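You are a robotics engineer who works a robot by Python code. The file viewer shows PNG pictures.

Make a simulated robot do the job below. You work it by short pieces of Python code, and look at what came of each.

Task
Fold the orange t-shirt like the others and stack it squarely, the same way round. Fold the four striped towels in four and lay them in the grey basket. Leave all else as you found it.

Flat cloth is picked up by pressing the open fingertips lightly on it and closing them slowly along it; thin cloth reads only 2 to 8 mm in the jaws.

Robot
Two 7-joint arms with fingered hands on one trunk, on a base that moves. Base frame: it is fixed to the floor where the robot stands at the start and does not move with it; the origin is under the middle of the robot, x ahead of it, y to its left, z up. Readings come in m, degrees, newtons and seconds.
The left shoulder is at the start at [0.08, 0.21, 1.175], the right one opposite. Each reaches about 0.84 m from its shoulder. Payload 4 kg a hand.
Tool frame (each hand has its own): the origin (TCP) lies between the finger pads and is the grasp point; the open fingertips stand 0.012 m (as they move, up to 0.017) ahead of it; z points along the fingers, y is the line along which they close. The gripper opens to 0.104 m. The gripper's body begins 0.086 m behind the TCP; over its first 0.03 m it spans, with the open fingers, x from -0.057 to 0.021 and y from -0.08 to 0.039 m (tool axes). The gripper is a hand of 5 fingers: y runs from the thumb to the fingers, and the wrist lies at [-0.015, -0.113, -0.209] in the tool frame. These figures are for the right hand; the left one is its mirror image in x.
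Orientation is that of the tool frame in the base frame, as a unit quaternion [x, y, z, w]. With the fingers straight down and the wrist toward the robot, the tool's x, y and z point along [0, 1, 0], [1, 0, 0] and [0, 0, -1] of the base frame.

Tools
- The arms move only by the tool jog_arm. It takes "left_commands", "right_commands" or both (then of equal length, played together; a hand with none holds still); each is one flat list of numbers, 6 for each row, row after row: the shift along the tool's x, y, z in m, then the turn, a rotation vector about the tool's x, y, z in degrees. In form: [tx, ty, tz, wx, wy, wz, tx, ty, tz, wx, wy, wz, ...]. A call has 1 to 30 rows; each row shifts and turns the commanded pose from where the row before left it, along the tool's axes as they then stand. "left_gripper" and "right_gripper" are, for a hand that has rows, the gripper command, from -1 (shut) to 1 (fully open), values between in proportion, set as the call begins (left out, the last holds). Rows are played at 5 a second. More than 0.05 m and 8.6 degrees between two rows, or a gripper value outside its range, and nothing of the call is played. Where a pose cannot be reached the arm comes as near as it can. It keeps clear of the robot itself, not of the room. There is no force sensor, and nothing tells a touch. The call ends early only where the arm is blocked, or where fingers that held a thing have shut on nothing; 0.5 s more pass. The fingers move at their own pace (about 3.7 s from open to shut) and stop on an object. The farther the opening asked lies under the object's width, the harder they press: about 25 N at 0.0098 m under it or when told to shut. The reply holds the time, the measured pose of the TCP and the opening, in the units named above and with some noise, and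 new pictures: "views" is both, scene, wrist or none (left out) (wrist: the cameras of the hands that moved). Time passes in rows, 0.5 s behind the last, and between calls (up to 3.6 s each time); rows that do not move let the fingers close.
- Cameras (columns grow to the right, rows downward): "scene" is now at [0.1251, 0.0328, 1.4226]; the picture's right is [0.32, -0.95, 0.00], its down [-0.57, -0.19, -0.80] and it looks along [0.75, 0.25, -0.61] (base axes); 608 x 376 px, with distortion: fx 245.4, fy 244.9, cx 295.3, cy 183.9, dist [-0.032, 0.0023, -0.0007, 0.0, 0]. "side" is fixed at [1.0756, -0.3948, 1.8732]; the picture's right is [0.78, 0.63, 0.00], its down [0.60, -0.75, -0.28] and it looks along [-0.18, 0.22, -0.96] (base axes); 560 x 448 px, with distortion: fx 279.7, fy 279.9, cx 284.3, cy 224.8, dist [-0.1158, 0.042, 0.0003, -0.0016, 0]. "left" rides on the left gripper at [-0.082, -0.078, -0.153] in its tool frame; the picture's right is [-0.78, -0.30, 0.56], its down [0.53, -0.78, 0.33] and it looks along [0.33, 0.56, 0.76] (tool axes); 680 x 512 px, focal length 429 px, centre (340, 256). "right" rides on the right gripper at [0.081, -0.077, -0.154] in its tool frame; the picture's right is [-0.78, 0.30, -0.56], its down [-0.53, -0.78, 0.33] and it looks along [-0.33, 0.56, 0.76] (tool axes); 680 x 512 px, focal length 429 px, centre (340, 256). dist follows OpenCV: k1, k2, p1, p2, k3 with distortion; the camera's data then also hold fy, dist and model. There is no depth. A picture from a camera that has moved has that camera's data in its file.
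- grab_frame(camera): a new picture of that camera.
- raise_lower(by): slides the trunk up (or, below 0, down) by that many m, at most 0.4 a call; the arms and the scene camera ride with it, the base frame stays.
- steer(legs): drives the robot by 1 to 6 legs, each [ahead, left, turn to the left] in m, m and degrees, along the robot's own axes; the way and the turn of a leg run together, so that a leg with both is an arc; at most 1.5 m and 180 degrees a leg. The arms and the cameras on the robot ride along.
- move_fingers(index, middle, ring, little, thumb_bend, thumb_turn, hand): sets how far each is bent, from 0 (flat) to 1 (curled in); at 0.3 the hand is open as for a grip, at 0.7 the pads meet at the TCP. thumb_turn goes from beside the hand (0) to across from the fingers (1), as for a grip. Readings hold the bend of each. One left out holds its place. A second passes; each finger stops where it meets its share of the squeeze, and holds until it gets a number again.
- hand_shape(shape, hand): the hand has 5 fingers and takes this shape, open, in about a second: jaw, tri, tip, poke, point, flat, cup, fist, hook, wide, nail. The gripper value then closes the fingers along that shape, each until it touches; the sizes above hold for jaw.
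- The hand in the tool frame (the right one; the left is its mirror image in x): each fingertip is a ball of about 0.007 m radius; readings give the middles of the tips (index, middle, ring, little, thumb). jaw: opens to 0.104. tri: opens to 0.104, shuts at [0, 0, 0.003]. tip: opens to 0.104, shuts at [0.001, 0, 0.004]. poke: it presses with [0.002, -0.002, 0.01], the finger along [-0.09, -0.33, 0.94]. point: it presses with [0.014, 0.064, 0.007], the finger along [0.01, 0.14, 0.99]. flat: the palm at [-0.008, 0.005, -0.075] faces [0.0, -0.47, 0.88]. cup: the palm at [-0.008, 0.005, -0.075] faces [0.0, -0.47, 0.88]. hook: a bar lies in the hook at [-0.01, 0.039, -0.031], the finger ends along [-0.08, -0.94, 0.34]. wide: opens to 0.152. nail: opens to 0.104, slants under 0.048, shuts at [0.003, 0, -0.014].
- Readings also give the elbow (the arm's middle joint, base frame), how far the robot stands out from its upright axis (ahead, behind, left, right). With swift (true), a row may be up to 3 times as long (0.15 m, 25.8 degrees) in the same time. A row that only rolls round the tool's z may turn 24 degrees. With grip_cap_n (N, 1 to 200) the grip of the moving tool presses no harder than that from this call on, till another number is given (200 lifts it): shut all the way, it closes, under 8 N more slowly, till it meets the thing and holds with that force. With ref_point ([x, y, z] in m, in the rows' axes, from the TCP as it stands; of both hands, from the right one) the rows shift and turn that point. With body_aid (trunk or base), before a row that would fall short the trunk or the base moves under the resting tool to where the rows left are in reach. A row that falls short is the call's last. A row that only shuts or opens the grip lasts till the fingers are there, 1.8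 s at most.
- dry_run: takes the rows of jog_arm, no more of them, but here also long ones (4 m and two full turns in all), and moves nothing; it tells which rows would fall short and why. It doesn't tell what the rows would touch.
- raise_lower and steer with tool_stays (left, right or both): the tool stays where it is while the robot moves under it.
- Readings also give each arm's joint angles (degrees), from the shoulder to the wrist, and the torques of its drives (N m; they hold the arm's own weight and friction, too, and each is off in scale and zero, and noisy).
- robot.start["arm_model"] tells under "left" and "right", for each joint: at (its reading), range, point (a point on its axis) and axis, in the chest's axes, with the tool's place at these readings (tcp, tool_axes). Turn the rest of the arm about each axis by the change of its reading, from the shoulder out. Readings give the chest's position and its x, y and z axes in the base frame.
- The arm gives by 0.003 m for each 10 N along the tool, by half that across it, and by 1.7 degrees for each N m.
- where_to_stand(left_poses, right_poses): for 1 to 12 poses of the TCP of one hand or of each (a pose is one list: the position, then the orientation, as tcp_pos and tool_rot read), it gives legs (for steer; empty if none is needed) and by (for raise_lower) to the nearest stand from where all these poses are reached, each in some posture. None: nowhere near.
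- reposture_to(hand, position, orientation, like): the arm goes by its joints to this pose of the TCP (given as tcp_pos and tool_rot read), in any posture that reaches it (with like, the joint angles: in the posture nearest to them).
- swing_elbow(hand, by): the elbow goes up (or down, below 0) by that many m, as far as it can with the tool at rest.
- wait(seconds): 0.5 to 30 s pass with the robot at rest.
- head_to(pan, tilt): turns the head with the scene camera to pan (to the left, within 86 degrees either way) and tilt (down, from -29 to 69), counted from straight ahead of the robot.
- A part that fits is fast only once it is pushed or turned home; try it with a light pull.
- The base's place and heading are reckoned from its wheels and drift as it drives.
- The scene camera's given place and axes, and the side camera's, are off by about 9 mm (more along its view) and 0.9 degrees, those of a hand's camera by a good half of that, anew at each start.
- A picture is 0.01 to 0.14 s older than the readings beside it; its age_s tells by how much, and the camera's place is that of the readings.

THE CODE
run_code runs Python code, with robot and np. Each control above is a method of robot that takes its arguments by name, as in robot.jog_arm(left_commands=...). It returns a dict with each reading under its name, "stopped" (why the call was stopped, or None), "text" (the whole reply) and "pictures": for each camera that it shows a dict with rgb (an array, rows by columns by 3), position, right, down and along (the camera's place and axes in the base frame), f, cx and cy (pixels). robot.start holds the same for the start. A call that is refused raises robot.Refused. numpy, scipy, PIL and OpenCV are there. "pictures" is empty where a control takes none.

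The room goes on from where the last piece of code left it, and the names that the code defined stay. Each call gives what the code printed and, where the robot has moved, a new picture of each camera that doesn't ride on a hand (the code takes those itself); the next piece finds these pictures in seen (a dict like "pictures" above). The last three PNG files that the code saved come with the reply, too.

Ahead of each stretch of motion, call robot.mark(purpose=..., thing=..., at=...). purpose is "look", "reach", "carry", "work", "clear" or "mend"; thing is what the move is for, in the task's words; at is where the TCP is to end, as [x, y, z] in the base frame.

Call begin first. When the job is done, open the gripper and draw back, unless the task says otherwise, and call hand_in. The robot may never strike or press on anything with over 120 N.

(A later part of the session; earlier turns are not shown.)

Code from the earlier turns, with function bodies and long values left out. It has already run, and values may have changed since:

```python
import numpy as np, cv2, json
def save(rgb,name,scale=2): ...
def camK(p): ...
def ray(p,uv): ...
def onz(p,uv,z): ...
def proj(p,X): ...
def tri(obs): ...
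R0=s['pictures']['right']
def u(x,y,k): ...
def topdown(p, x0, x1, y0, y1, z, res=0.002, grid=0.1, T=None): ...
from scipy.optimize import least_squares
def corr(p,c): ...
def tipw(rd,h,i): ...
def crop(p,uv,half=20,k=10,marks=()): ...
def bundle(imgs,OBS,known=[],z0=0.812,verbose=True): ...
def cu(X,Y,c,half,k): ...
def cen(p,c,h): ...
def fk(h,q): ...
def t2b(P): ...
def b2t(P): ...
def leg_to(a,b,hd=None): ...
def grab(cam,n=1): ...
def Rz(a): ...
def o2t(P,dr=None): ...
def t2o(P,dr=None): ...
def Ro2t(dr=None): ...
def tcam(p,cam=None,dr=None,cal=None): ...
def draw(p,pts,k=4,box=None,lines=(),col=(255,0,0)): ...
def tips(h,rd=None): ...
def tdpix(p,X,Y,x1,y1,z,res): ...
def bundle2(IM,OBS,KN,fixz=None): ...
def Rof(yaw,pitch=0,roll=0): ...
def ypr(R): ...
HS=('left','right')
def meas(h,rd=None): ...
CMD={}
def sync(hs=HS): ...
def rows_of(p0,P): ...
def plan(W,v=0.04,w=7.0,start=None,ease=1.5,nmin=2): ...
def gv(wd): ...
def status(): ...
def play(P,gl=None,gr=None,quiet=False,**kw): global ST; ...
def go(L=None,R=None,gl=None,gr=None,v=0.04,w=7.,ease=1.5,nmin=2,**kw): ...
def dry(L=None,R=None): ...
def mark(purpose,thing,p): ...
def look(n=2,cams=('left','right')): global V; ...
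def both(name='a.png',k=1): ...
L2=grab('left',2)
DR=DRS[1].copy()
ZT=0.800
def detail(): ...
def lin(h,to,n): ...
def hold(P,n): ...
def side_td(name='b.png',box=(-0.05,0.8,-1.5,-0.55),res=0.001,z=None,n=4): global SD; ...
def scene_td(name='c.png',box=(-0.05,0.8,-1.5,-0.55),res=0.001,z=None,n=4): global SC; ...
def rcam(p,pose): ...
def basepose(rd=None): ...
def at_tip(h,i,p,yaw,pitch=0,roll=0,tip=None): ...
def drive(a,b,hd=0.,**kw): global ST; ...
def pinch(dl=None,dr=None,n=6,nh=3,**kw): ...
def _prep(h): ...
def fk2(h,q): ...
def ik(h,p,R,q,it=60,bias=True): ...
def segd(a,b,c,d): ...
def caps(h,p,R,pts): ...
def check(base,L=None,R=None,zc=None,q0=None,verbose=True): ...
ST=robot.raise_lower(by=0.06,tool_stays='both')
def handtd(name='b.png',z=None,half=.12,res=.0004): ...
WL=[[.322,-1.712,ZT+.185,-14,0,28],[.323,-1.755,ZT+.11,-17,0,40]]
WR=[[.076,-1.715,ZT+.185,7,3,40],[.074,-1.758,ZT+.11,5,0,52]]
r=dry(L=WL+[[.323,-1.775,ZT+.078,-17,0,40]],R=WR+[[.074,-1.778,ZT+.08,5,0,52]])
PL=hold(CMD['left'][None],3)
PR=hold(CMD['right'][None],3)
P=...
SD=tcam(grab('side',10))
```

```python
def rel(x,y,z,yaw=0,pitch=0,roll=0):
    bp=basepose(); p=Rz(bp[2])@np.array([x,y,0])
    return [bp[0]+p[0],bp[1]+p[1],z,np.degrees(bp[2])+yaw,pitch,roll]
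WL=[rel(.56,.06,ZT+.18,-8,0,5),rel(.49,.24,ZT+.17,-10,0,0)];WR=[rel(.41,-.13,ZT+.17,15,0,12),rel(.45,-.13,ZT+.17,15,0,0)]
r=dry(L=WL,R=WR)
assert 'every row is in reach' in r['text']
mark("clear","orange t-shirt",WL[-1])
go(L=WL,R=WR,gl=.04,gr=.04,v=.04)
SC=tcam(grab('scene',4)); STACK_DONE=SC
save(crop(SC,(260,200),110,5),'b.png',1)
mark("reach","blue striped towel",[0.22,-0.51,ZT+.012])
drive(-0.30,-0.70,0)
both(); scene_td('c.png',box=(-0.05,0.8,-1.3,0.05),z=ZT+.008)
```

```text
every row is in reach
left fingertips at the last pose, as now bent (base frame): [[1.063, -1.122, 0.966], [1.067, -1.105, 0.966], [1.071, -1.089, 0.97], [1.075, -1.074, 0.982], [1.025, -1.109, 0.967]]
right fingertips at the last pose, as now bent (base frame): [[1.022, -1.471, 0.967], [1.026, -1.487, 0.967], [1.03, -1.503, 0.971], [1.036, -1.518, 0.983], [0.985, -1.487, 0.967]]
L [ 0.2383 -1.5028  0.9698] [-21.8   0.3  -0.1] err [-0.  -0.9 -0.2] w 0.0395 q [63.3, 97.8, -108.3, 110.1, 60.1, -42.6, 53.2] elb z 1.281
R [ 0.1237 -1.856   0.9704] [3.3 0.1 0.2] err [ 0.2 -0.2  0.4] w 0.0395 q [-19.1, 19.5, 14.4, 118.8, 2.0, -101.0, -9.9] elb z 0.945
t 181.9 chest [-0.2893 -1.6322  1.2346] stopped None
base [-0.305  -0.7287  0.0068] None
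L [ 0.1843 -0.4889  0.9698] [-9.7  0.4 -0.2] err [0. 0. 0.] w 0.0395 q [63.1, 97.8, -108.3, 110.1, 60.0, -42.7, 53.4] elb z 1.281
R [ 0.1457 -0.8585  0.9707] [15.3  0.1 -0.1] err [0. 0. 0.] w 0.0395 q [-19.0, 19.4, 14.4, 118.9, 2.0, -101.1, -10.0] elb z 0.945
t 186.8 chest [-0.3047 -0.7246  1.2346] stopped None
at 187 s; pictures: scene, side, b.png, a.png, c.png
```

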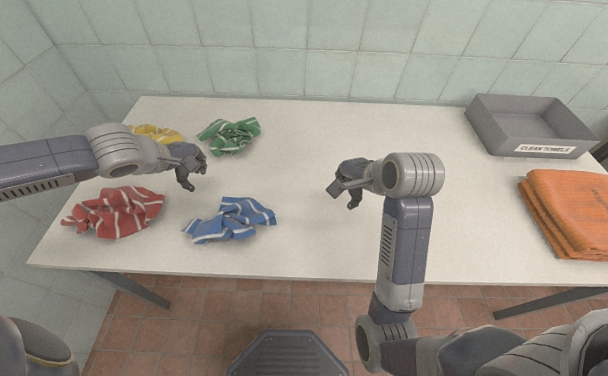

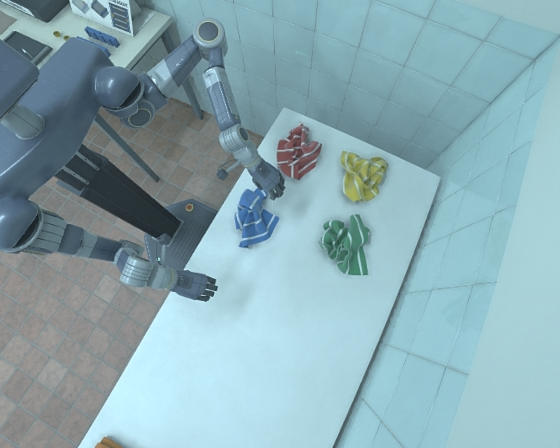

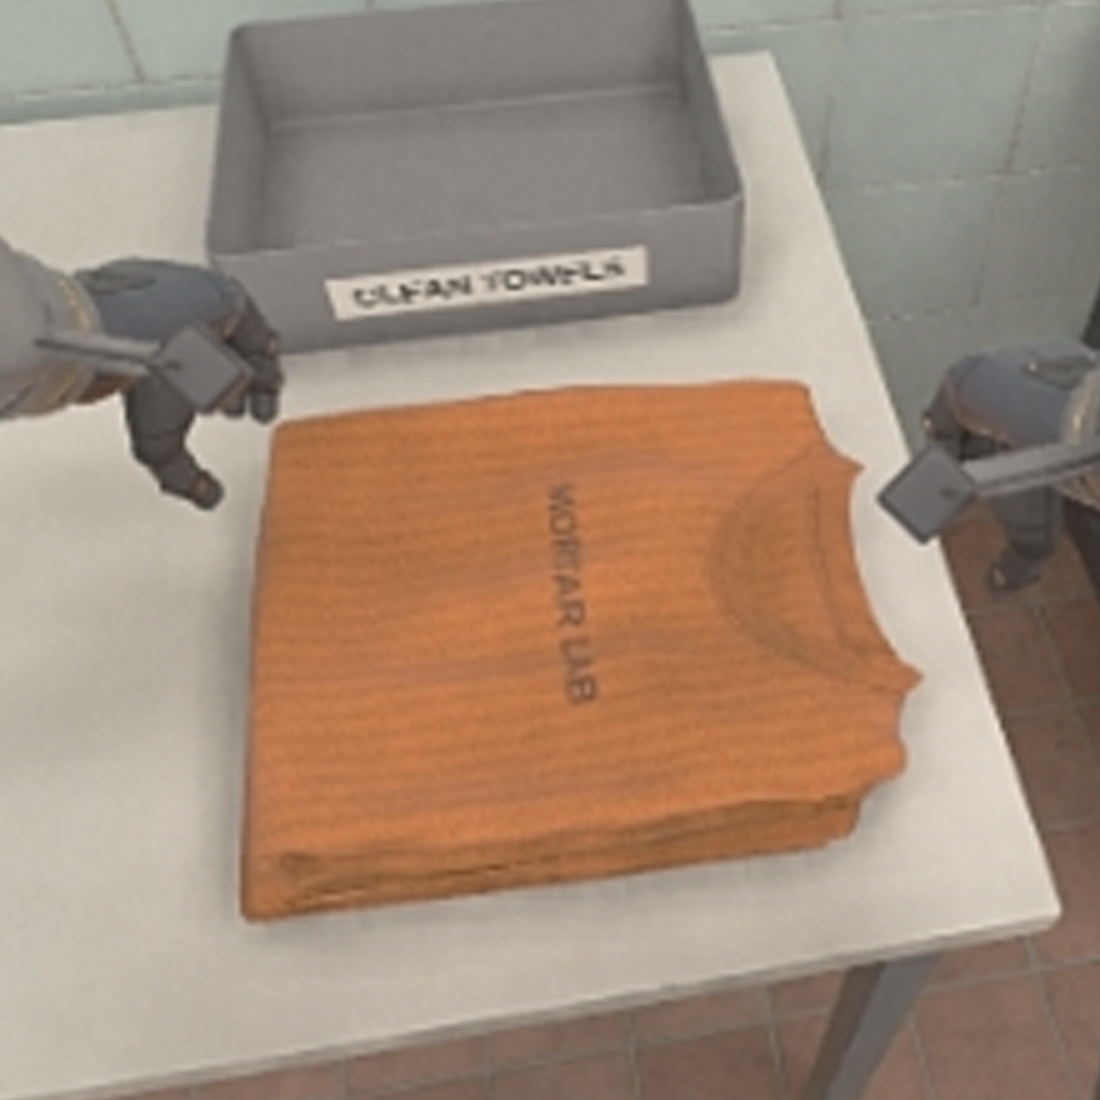

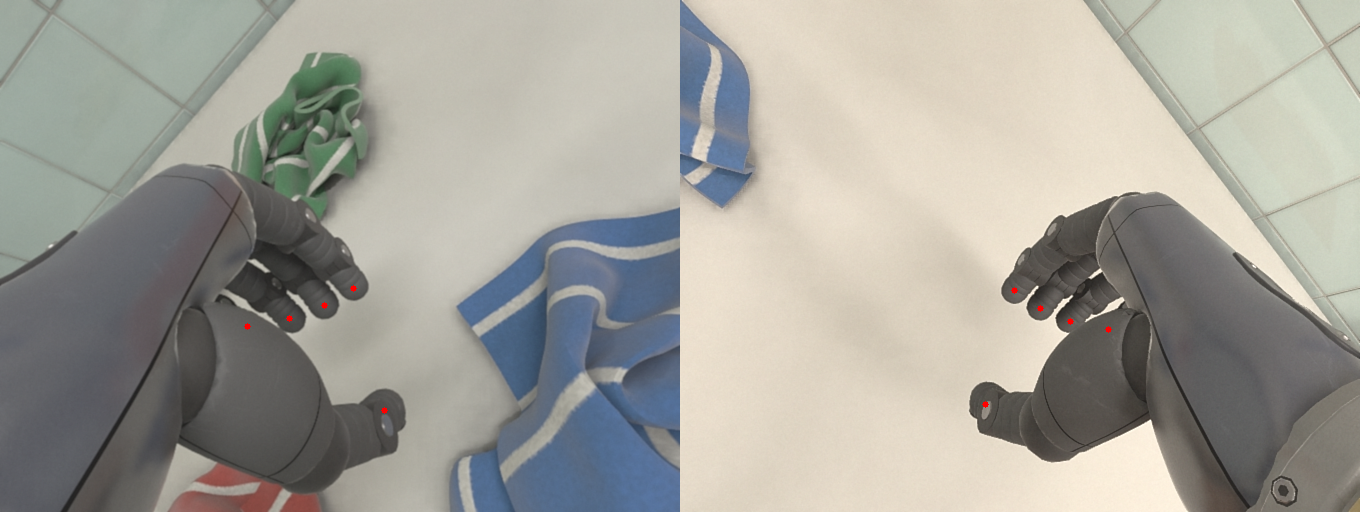

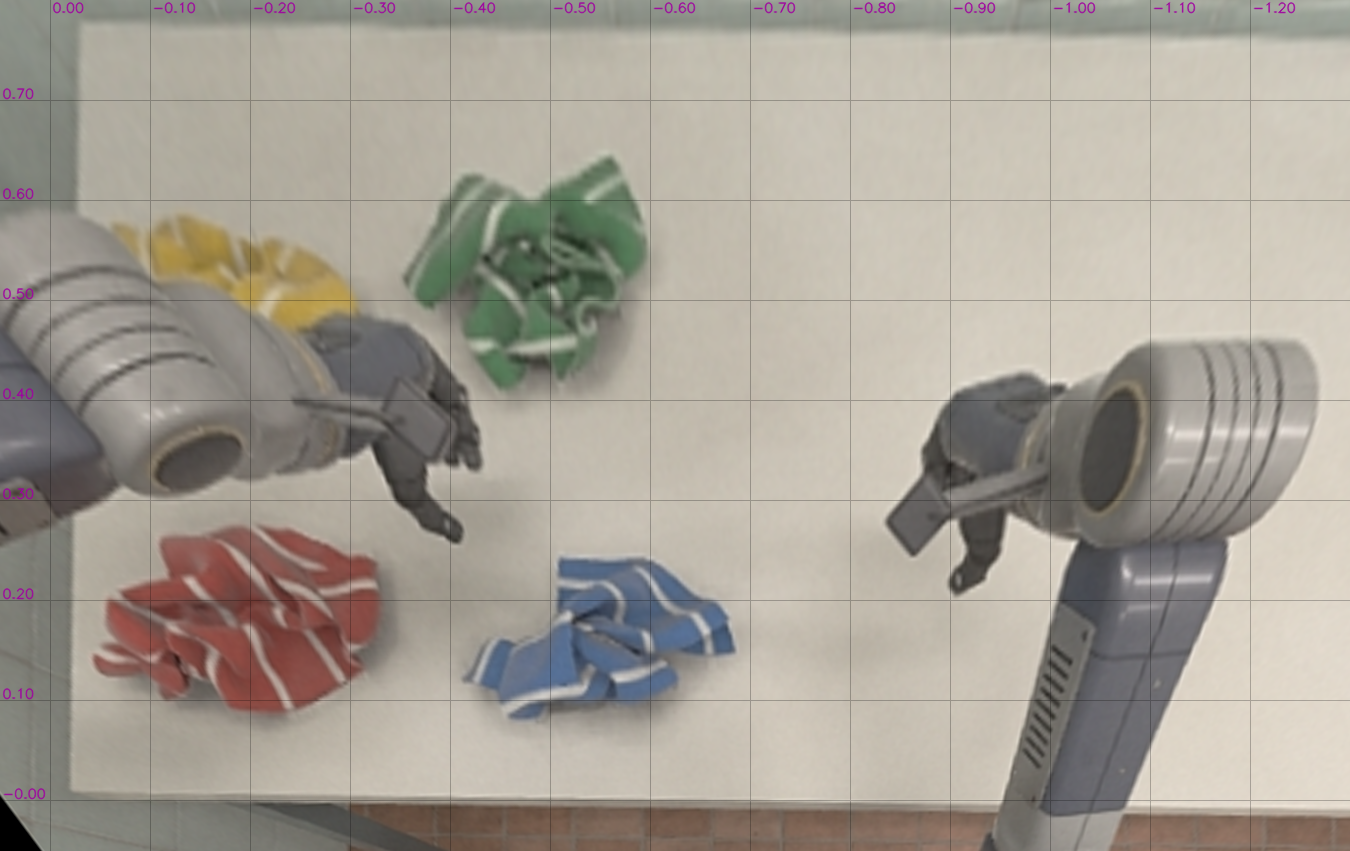

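```python
def setDR(new):
    global DR
    keep={h:(t2o(CMD[h][:3]),CMD[h][3]-np.degrees(DR[2])) for h in HS}; DR=np.array(new,float)
    for h in HS: CMD[h][:3]=o2t(keep[h][0]); CMD[h][3]=keep[h][1]+np.degrees(DR[2])
def reloc(verbose=True):
    # match the scene camera's view of the table edges with the table as first measured
    raw=grab('scene',3); g=cv2.GaussianBlur(raw['rgb'].astype(np.float32),(0,0),.6)
    p=tcam(raw); pts=[]; bp=basepose()
    def scan(P0,n,kind):
        tt=np.arange(-.04,.04,.0005); uv=proj(p,P0+tt[:,None]*n).astype(np.float32)
        if uv.min()<3 or uv[:,0].max()>604 or uv[:,1].max()>372: return
        c=cv2.remap(g,uv[None,:,0],uv[None,:,1],cv2.INTER_LINEAR)[0]
        ins=c[:25].mean(0)
        if ins.min()<150 or np.ptp(ins)>32 or c[:25].std(0).max()>6: return
        y=c.mean(1); d=y[:-4]-y[4:]
        i=np.argmax(d)
        if kind=='near':
            j=np.where(d>0.3*d.max())[0][0]; i=j+np.argmax(d[j:j+8])
        if d[i]<5: return
        pts.append((kind,t2o(P0+tt[i+2]*n)))
    for b in np.arange(max(-1.85,bp[1]-.8),min(-.05,bp[1]+.8),.02):
        scan(np.array([.775,b,ZT]),np.array([1.,0,0]),'far'); scan(np.array([-.005,b,ZT]),np.array([-1.,0,0]),'near')
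    for a in np.arange(.05,.75,.02):
        if bp[1]>-1.1: scan(np.array([a,0.,ZT]),np.array([0,1.,0]),'left')
        else: scan(np.array([a,-1.895,ZT]),np.array([0,-1.,0]),'right')
    return pts
pts=reloc()
for k in ['near','far','left']:
    Q=o2t(np.array([q for kk,q in pts if kk==k])); 
    if k!='left': print(k,len(Q),np.polyfit(Q[:,1]+.7,Q[:,0],1),np.median(Q[:,0]))
    else: print(k,len(Q),np.polyfit(Q[:,0]-.3,Q[:,1],1),np.median(Q[:,1]))
print('A left cam',onz(V['left'],(457,305),.806),'B right cam',onz(V['right'],(42,208),.806))
sdp=tdpix(SD,829,771,0.7,0.0,ZT+.012,.0006); print('A side',onz(SD,sdp,.806),'B side',onz(SD,tdpix(SD,1122,920,0.7,0.0,ZT+.012,.0006),.806))
look(3)
save(crop(V['right'],(60,130),110,4),'a.png',1); save(crop(V['left'],(560,350),160,3),'b.png',1)
save(crop(tcam(grab('scene',8)),(230,220),55,10),'c.png',1)
```

```text
near 67 [0.0138 0.0017] 0.0014999999999998816
far 58 [0.0132 0.781 ] 0.77925
left 20 [-0.0078 -0.012 ] -0.01375000000000035
A left cam [ 0.2434 -0.5107  0.806 ] B right cam [ 0.1547 -0.6894  0.806 ]
A side [ 0.2365 -0.4958  0.806 ] B side [ 0.1465 -0.6725  0.806 ]
at 187 s; pictures: a.png, b.png, c.png
```

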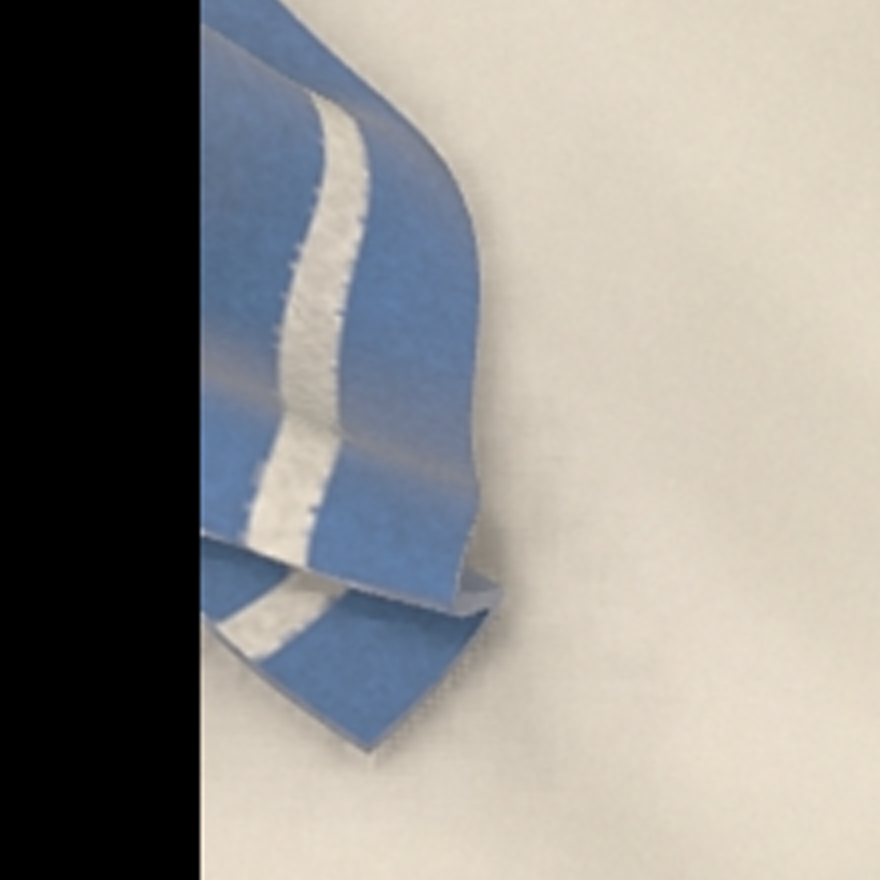

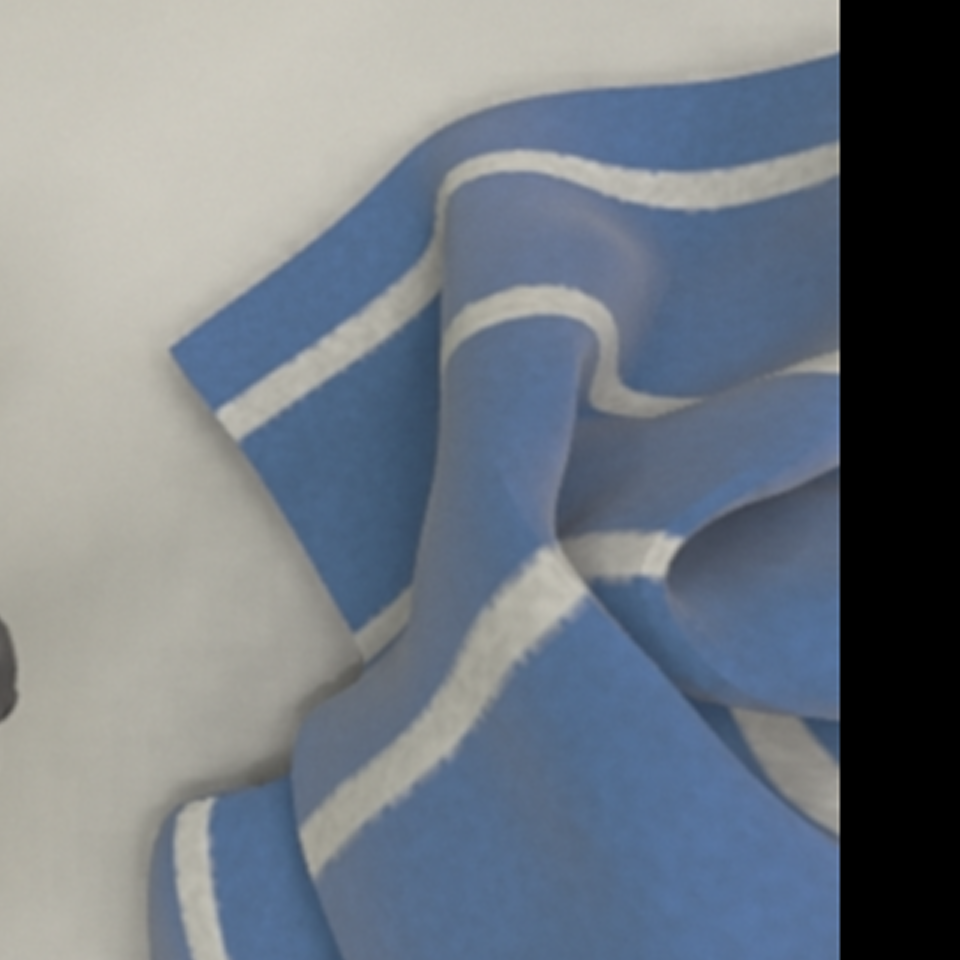

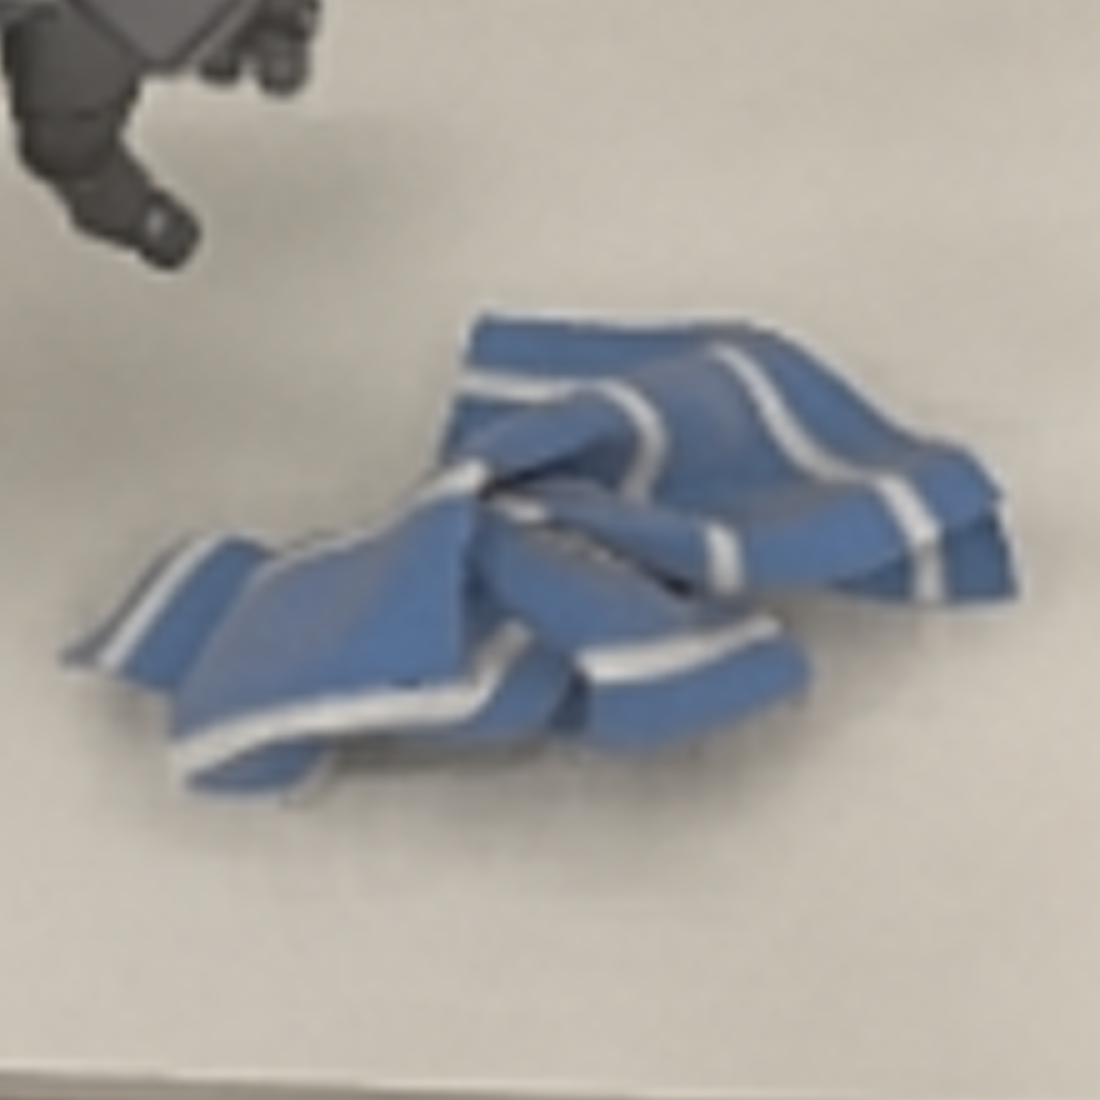

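```python
def fitDR(pts,extra=[]):
    def res(x):
        r=[]
        for k,q in pts:
            P=o2t(q,x)
            r.append({'near':P[0]-(0.0015+0.0075*P[1]),'far':P[0]-(0.779+0.0075*P[1]),'left':P[1]-(0.0035-0.0075*P[0]),'right':P[1]-(-1.895-0.0075*P[0])}[k]/.003)
        for qo,qt in extra: r+=list((o2t(qo,x)-qt)[:2]/.0006)
        r+=list((x-DR)/[.03,.03,.03])
        return np.array(r)
    return least_squares(res,DR,loss='cauchy',x_scale=.01).x
d=fitDR(pts); print(DR,d)
ex=[(t2o(np.array([0.2434,-0.5107,.806])),np.array([0.2365,-0.4958,.806])),(t2o(np.array([0.1547,-0.6894,.806])),np.array([0.1465,-0.6725,.806]))]
print([o2t(a,d)-b for a,b in ex])
d=fitDR(pts,ex); print(d); setDR(d)
WL=[[0.228,-0.512,ZT+.10,-10,0,0],[0.230,-0.516,ZT+.06,-10,0,0]];WR=[[0.15,-0.70,ZT+.11,10,3,0],[0.151,-0.661,ZT+.06,8,4.5,0]]
r=dry(L=WL+[[0.230,-0.516,ZT+.01,-10,0,0]],R=WR+[[0.151,-0.661,ZT+.01,8,4.5,0]])
if 'every row is in reach' in r['text']:
    go(L=WL,R=WR,gl=.029,gr=.025,v=[.035,.02])
    both(); handtd(half=.09,res=.0003)
```

```text
[ 0.0023 -0.0114 -0.0045] [-0.0015  0.0005  0.0013]
[array([-0.,  0., -0.]), array([ 0.0023, -0.0025, -0.    ])]
[-0.0015  0.0006  0.0012]
every row is in reach
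left fingertips at the last pose, as now bent (base frame): [[0.878, -0.167, 0.806], [0.878, -0.15, 0.806], [0.879, -0.133, 0.81], [0.88, -0.118, 0.822], [0.824, -0.162, 0.807]]
right fingertips at the last pose, as now bent (base frame): [[0.826, -0.304, 0.808], [0.832, -0.32, 0.808], [0.838, -0.335, 0.812], [0.843, -0.35, 0.824], [0.776, -0.328, 0.805]]
L [ 0.2302 -0.5177  0.8597] [-9.9 -0.1  0.2] err [ 0.2 -1.7 -0.3] w 0.028 q [48.2, 79.9, -114.9, 91.5, 43.5, -40.4, 59.1] elb z 1.19
R [ 0.1515 -0.6616  0.8601] [8.3 4.3 0.2] err [ 0.5 -0.6  0.1] w 0.0248 q [-41.6, 16.5, 0.3, 93.3, -22.3, -74.6, 32.9] elb z 0.941
t 189.2 chest [-0.3094 -0.7153  1.2342] stopped None
at 189 s; pictures: scene, side, a.png, b.png
```

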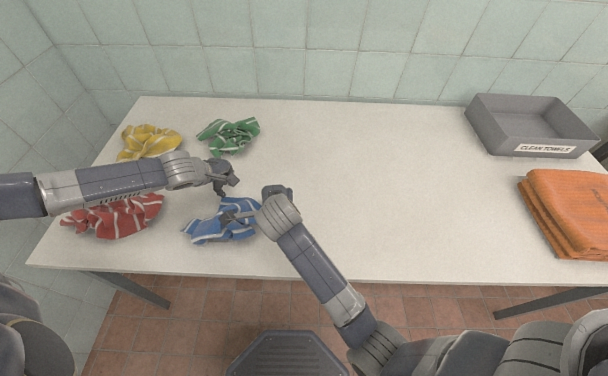

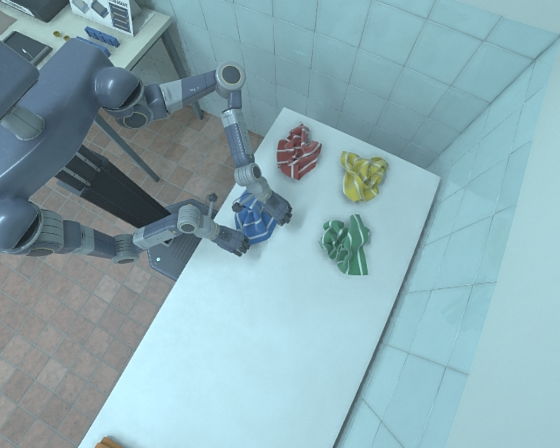

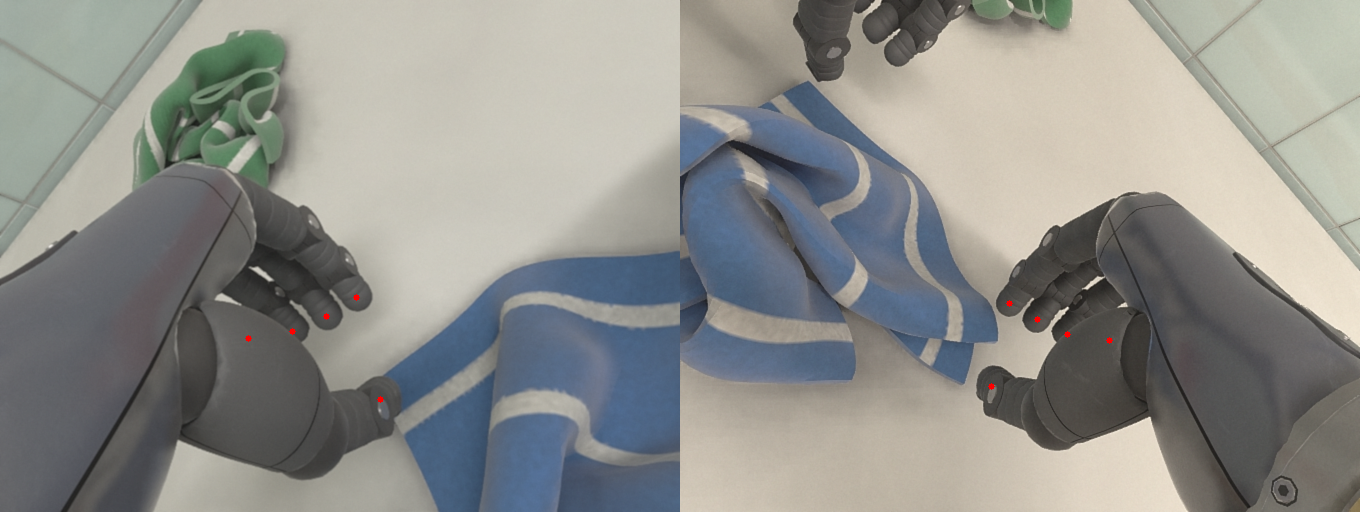

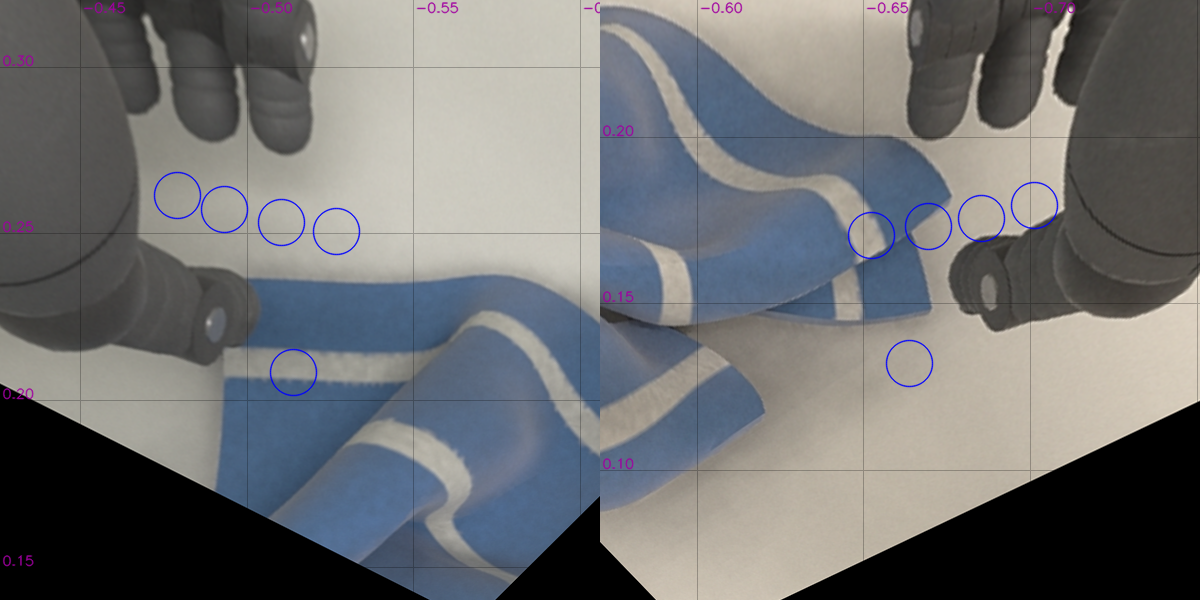

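```python
go(L=[[0.231,-0.514,ZT+.0105,-10,0,0]],v=.009)
pinch(0.,None,n=4)
both('b.png')
mark("work","blue striped towel",[0.28,-0.48,ZT+.05])
go(L=[[0.238,-0.51,ZT+.035,-10,0,0],[0.275,-0.478,ZT+.055,-10,0,0]],v=.014)
both(); handtd('c.png',half=.09,res=.0003)
```

```text
L [ 0.2313 -0.516   0.8137] [-9.9 -0.2  0.2] err [ 0.3 -2.   3.2] w 0.0285 q [47.1, 73.4, -117.4, 85.3, 37.7, -36.7, 59.9] elb z 1.158
R [ 0.1511 -0.6621  0.8604] [8.3 4.3 0.2] err [ 0.1 -1.1  0.4] w 0.0248 q [-41.5, 16.4, 0.3, 93.2, -22.3, -74.5, 32.9] elb z 0.941
t 191.2 chest [-0.3105 -0.7157  1.2347] stopped None
L [ 0.2316 -0.5154  0.8132] [-9.9  0.   0.2] err [ 0.6 -1.4  2.7] w 0.0 q [47.3, 73.3, -117.4, 85.3, 37.2, -36.6, 60.1] elb z 1.157
R [ 0.1512 -0.6623  0.8602] [8.3 4.3 0.2] err [ 0.2 -1.3  0.2] w 0.0248 q [-41.5, 16.4, 0.3, 93.2, -22.3, -74.5, 32.8] elb z 0.941
t 194.3 chest [-0.3102 -0.7154  1.2346] stopped None
L [ 0.2752 -0.4794  0.8557] [-9.9 -0.1  0.2] err [ 0.2 -1.4  0.7] w 0.0 q [45.6, 82.8, -117.1, 79.3, 57.3, -31.6, 47.0] elb z 1.206
R [ 0.1515 -0.6623  0.8602] [8.3 4.3 0.2] err [ 0.5 -1.3  0.2] w 0.0248 q [-41.5, 16.4, 0.3, 93.4, -22.3, -74.6, 32.9] elb z 0.941
t 196.4 chest [-0.3093 -0.7152  1.2343] stopped None
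at 196 s; pictures: scene, side, b.png, a.png, c.png
```

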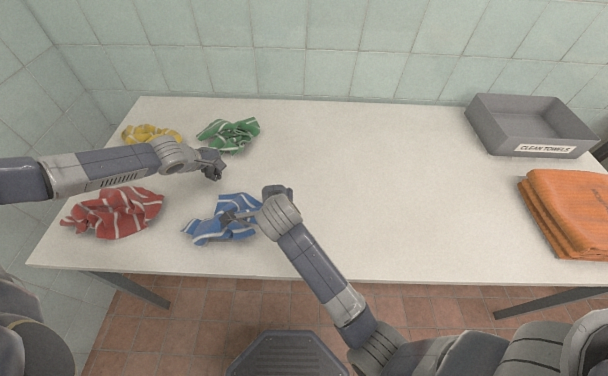

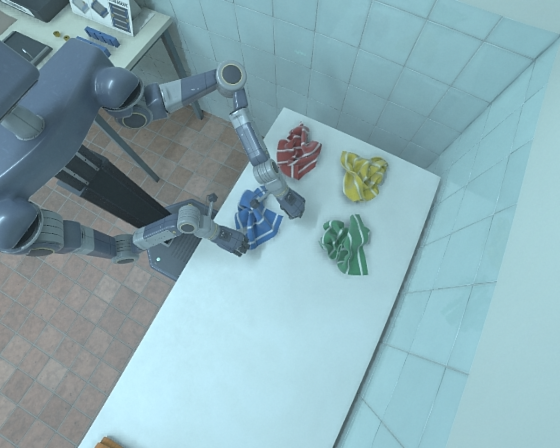

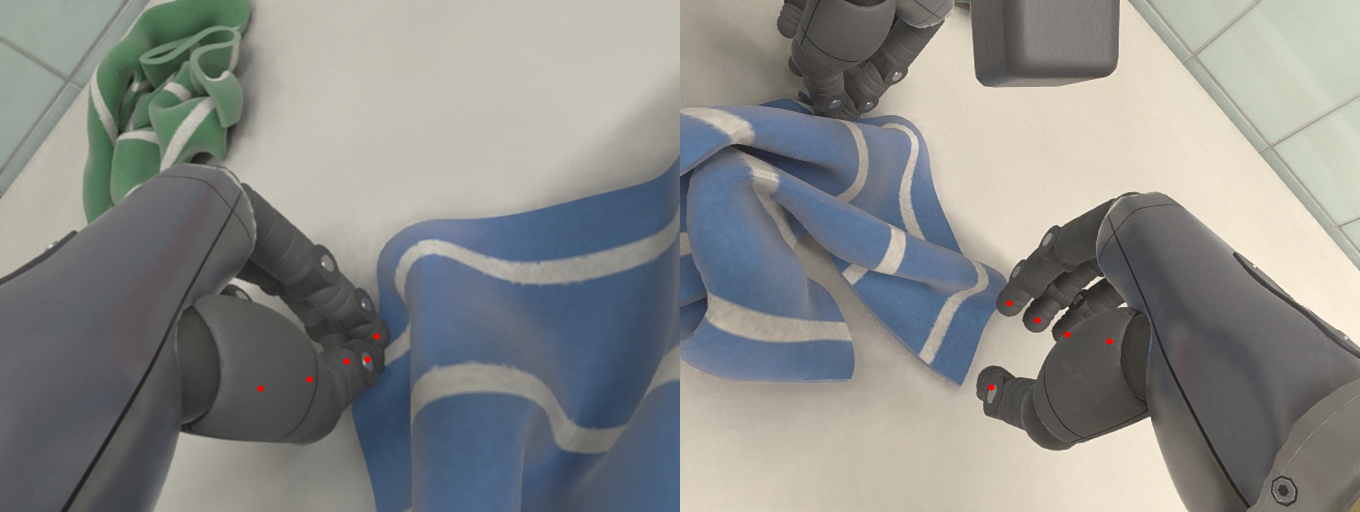

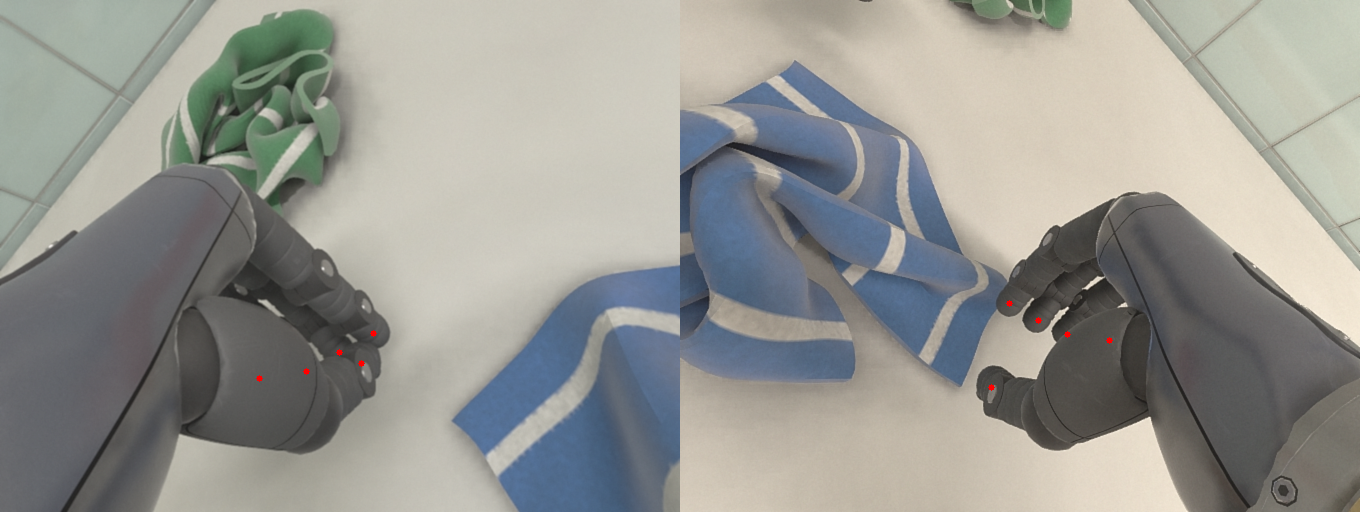

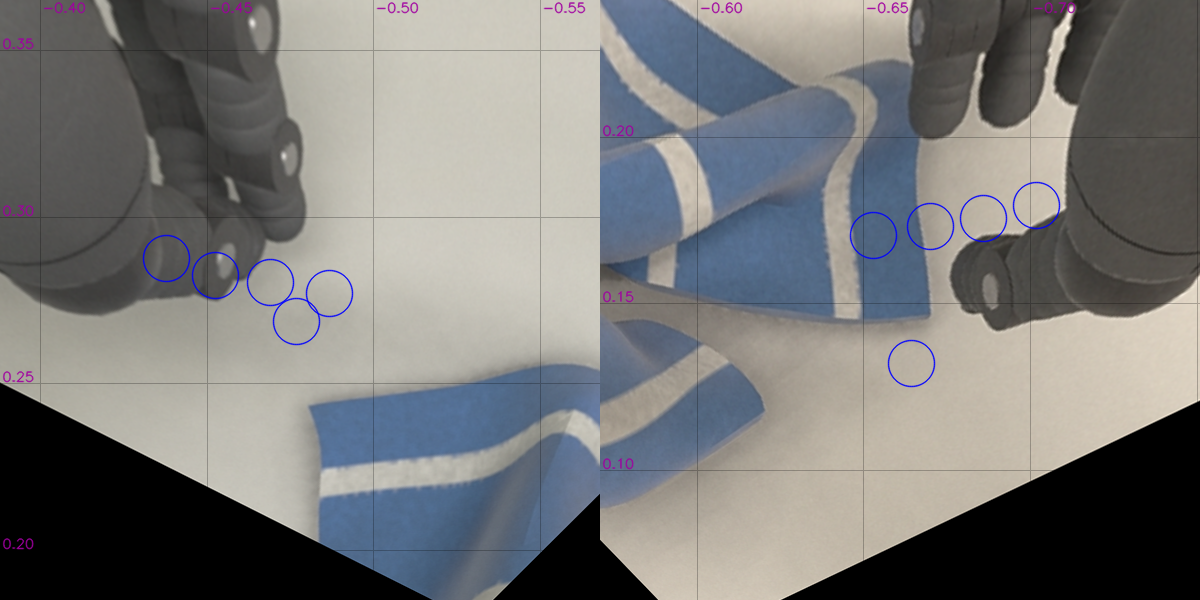

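```python
mark("reach","blue striped towel",[0.177,-0.651,ZT+.01])
WR=[[0.176,-0.652,ZT+.035,-12,1.8,0],[0.177,-0.651,ZT+.0085,-14,1.8,0]];WL=[[0.27,-0.47,ZT+.06,-14,1,0],[0.26,-0.465,ZT+.065,-18,1.8,0]]
r=dry(L=WL,R=WR)
assert 'every row is in reach' in r['text']
go(L=WL,R=WR,gl=.036,gr=.031,v=[.012,.008])
detail();look(); a=draw(V['right'],tips('right'),1)
pinch(None,0.,n=4)
detail();look(); b=draw(V['right'],tips('right'),1)
go(R=[[0.178,-0.653,ZT+.03,-10,1.8,0],[0.19,-0.665,ZT+.05,5,1.8,0]],v=.012)
look(); c=draw(V['right'],tips('right'),1)
save(np.hstack([a,b]),'a.png',1); save(np.hstack([draw(V['left'],tips('left'),1),c]),'b.png',1)
```

```text
every row is in reach
left fingertips at the last pose, as now bent (base frame): [[0.873, -0.113, 0.861], [0.875, -0.095, 0.861], [0.877, -0.078, 0.864], [0.881, -0.064, 0.877], [0.864, -0.104, 0.864]]
right fingertips at the last pose, as now bent (base frame): [[0.845, -0.299, 0.805], [0.846, -0.316, 0.805], [0.845, -0.332, 0.809], [0.846, -0.348, 0.821], [0.806, -0.303, 0.805]]
L [ 0.2602 -0.4662  0.8648] [-17.8   1.8  -0.1] err [ 0.2 -1.2 -0.2] w 0.0343 q [49.9, 86.4, -120.9, 81.9, 67.1, -22.6, 33.2] elb z 1.226
R [ 0.178  -0.651   0.8148] [-14.1   1.6   0.4] err [1.  0.  6.3] w 0.0305 q [-45.2, 25.7, 1.4, 73.1, -33.4, -78.1, 59.8] elb z 0.956
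t 198.5 chest [-0.3105 -0.7152  1.2348] stopped None
left [0.0612 0.0611 0.0655 0.0768 0.061 ] [0.56, 0.56, 0.56, 0.56, 0.57, 1.0] [-0.44, 13.18, 4.37, -0.21, -0.05, 0.7, -0.07]
right [0.012  0.0116 0.0161 0.0278 0.0116] [0.58, 0.58, 0.58, 0.58, 0.58, 1.0] [0.45, 5.99, 0.32, 2.44, 0.09, 0.0, -0.08]
L [ 0.26   -0.4663  0.865 ] [-17.8   1.8  -0.1] err [-0.  -1.3 -0. ] w 0.0343 q [49.9, 86.5, -120.9, 81.9, 67.1, -22.7, 33.2] elb z 1.226
R [ 0.1779 -0.651   0.8145] [-14.2   1.7   0.3] err [0.9 0.  6. ] w 0.0 q [-45.2, 25.7, 1.3, 73.0, -33.5, -78.1, 59.9] elb z 0.956
t 201.4 chest [-0.3107 -0.7152  1.2347] stopped None
left [0.0614 0.0613 0.0657 0.077  0.0612] [0.56, 0.56, 0.56, 0.56, 0.57, 1.0] [0.09, 13.13, 4.6, 0.06, -0.13, 0.79, -0.03]
right [0.0111 0.011  0.0143 0.027  0.0109] [0.71, 0.71, 0.72, 0.72, 0.64, 1.0] [0.08, 6.62, 0.23, 2.26, -0.03, 0.08, -0.04]
L [ 0.2607 -0.4661  0.8651] [-17.8   1.8  -0.1] err [ 0.7 -1.1  0.1] w 0.0343 q [50.0, 86.6, -120.8, 82.1, 67.0, -22.8, 33.3] elb z 1.227
R [ 0.19   -0.6661  0.8509] [ 5.1  1.7 -0.2] err [ 0.  -1.1  0.9] w 0.0 q [-38.3, 22.9, 1.6, 84.2, -21.1, -73.9, 32.2] elb z 0.951
t 203.1 chest [-0.3091 -0.715   1.2347] stopped None
at 203 s; pictures: scene, side, a.png, b.png
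```

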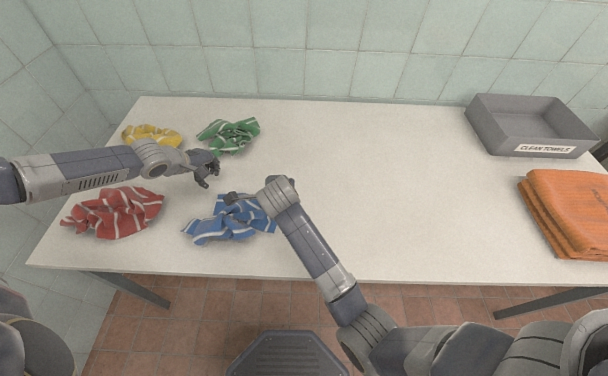

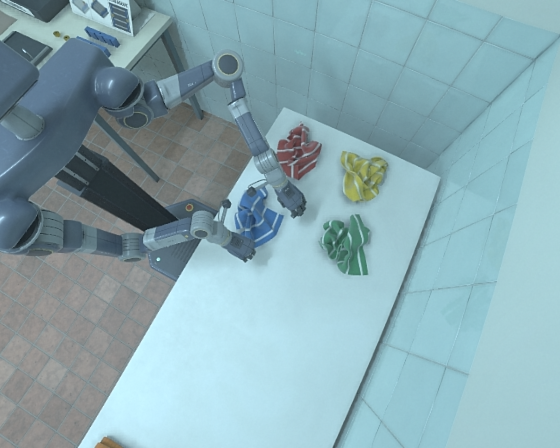

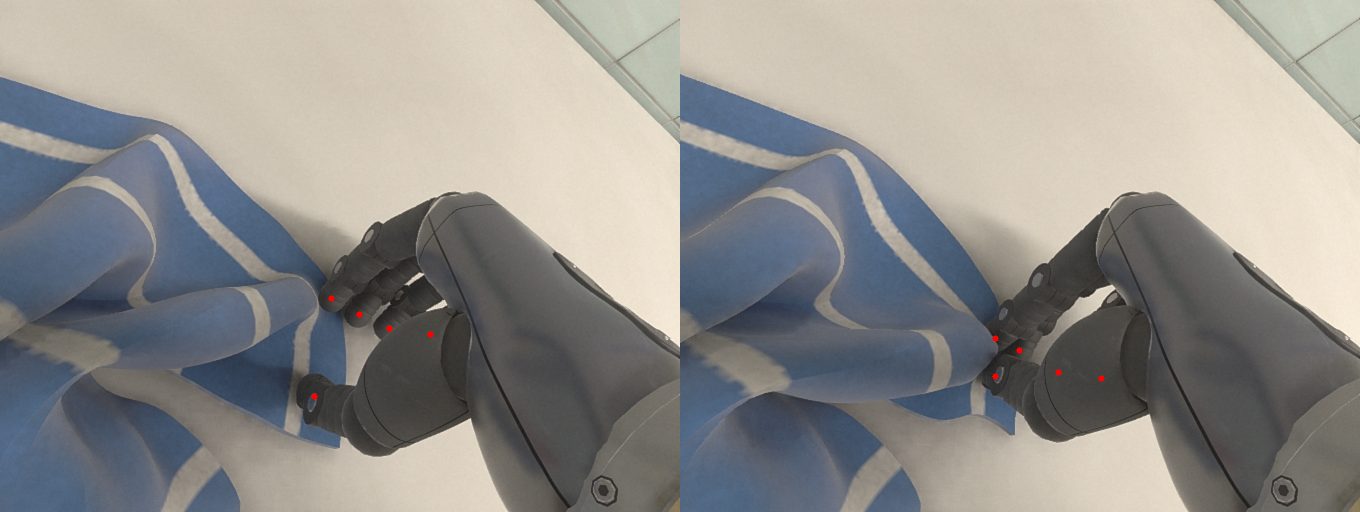

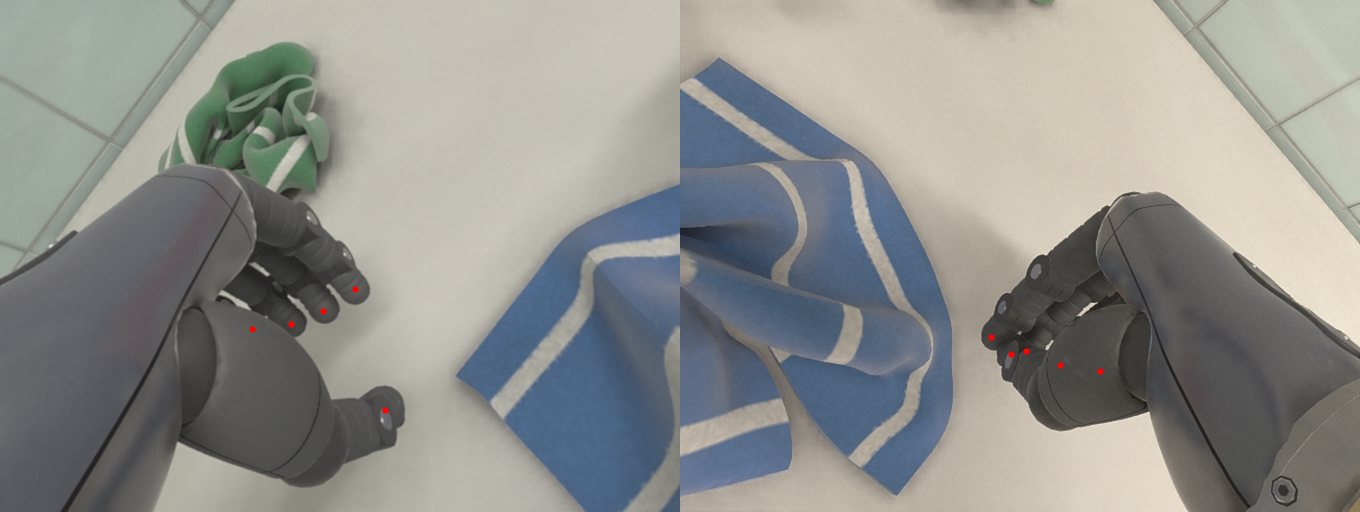

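```python
look(3)
box=(0.05,0.32,-0.74,-0.42)
save(np.hstack([topdown(V[h],*box,ZT+.005,res=.0004,grid=.05) for h in HS]),'a.png',1)
side_td('b.png',box=(0.0,0.35,-0.78,-0.36),res=.0004)
print(onz(V['left'],(457,376),.805),onz(V['right'],(217,495),.805),onz(V['right'],(39,58),.805))
```

```text
[ 0.2455 -0.4776  0.805 ] [ 0.1235 -0.6661  0.805 ] [ 0.2481 -0.4812  0.805 ]
at 203 s; pictures: a.png, b.png
```

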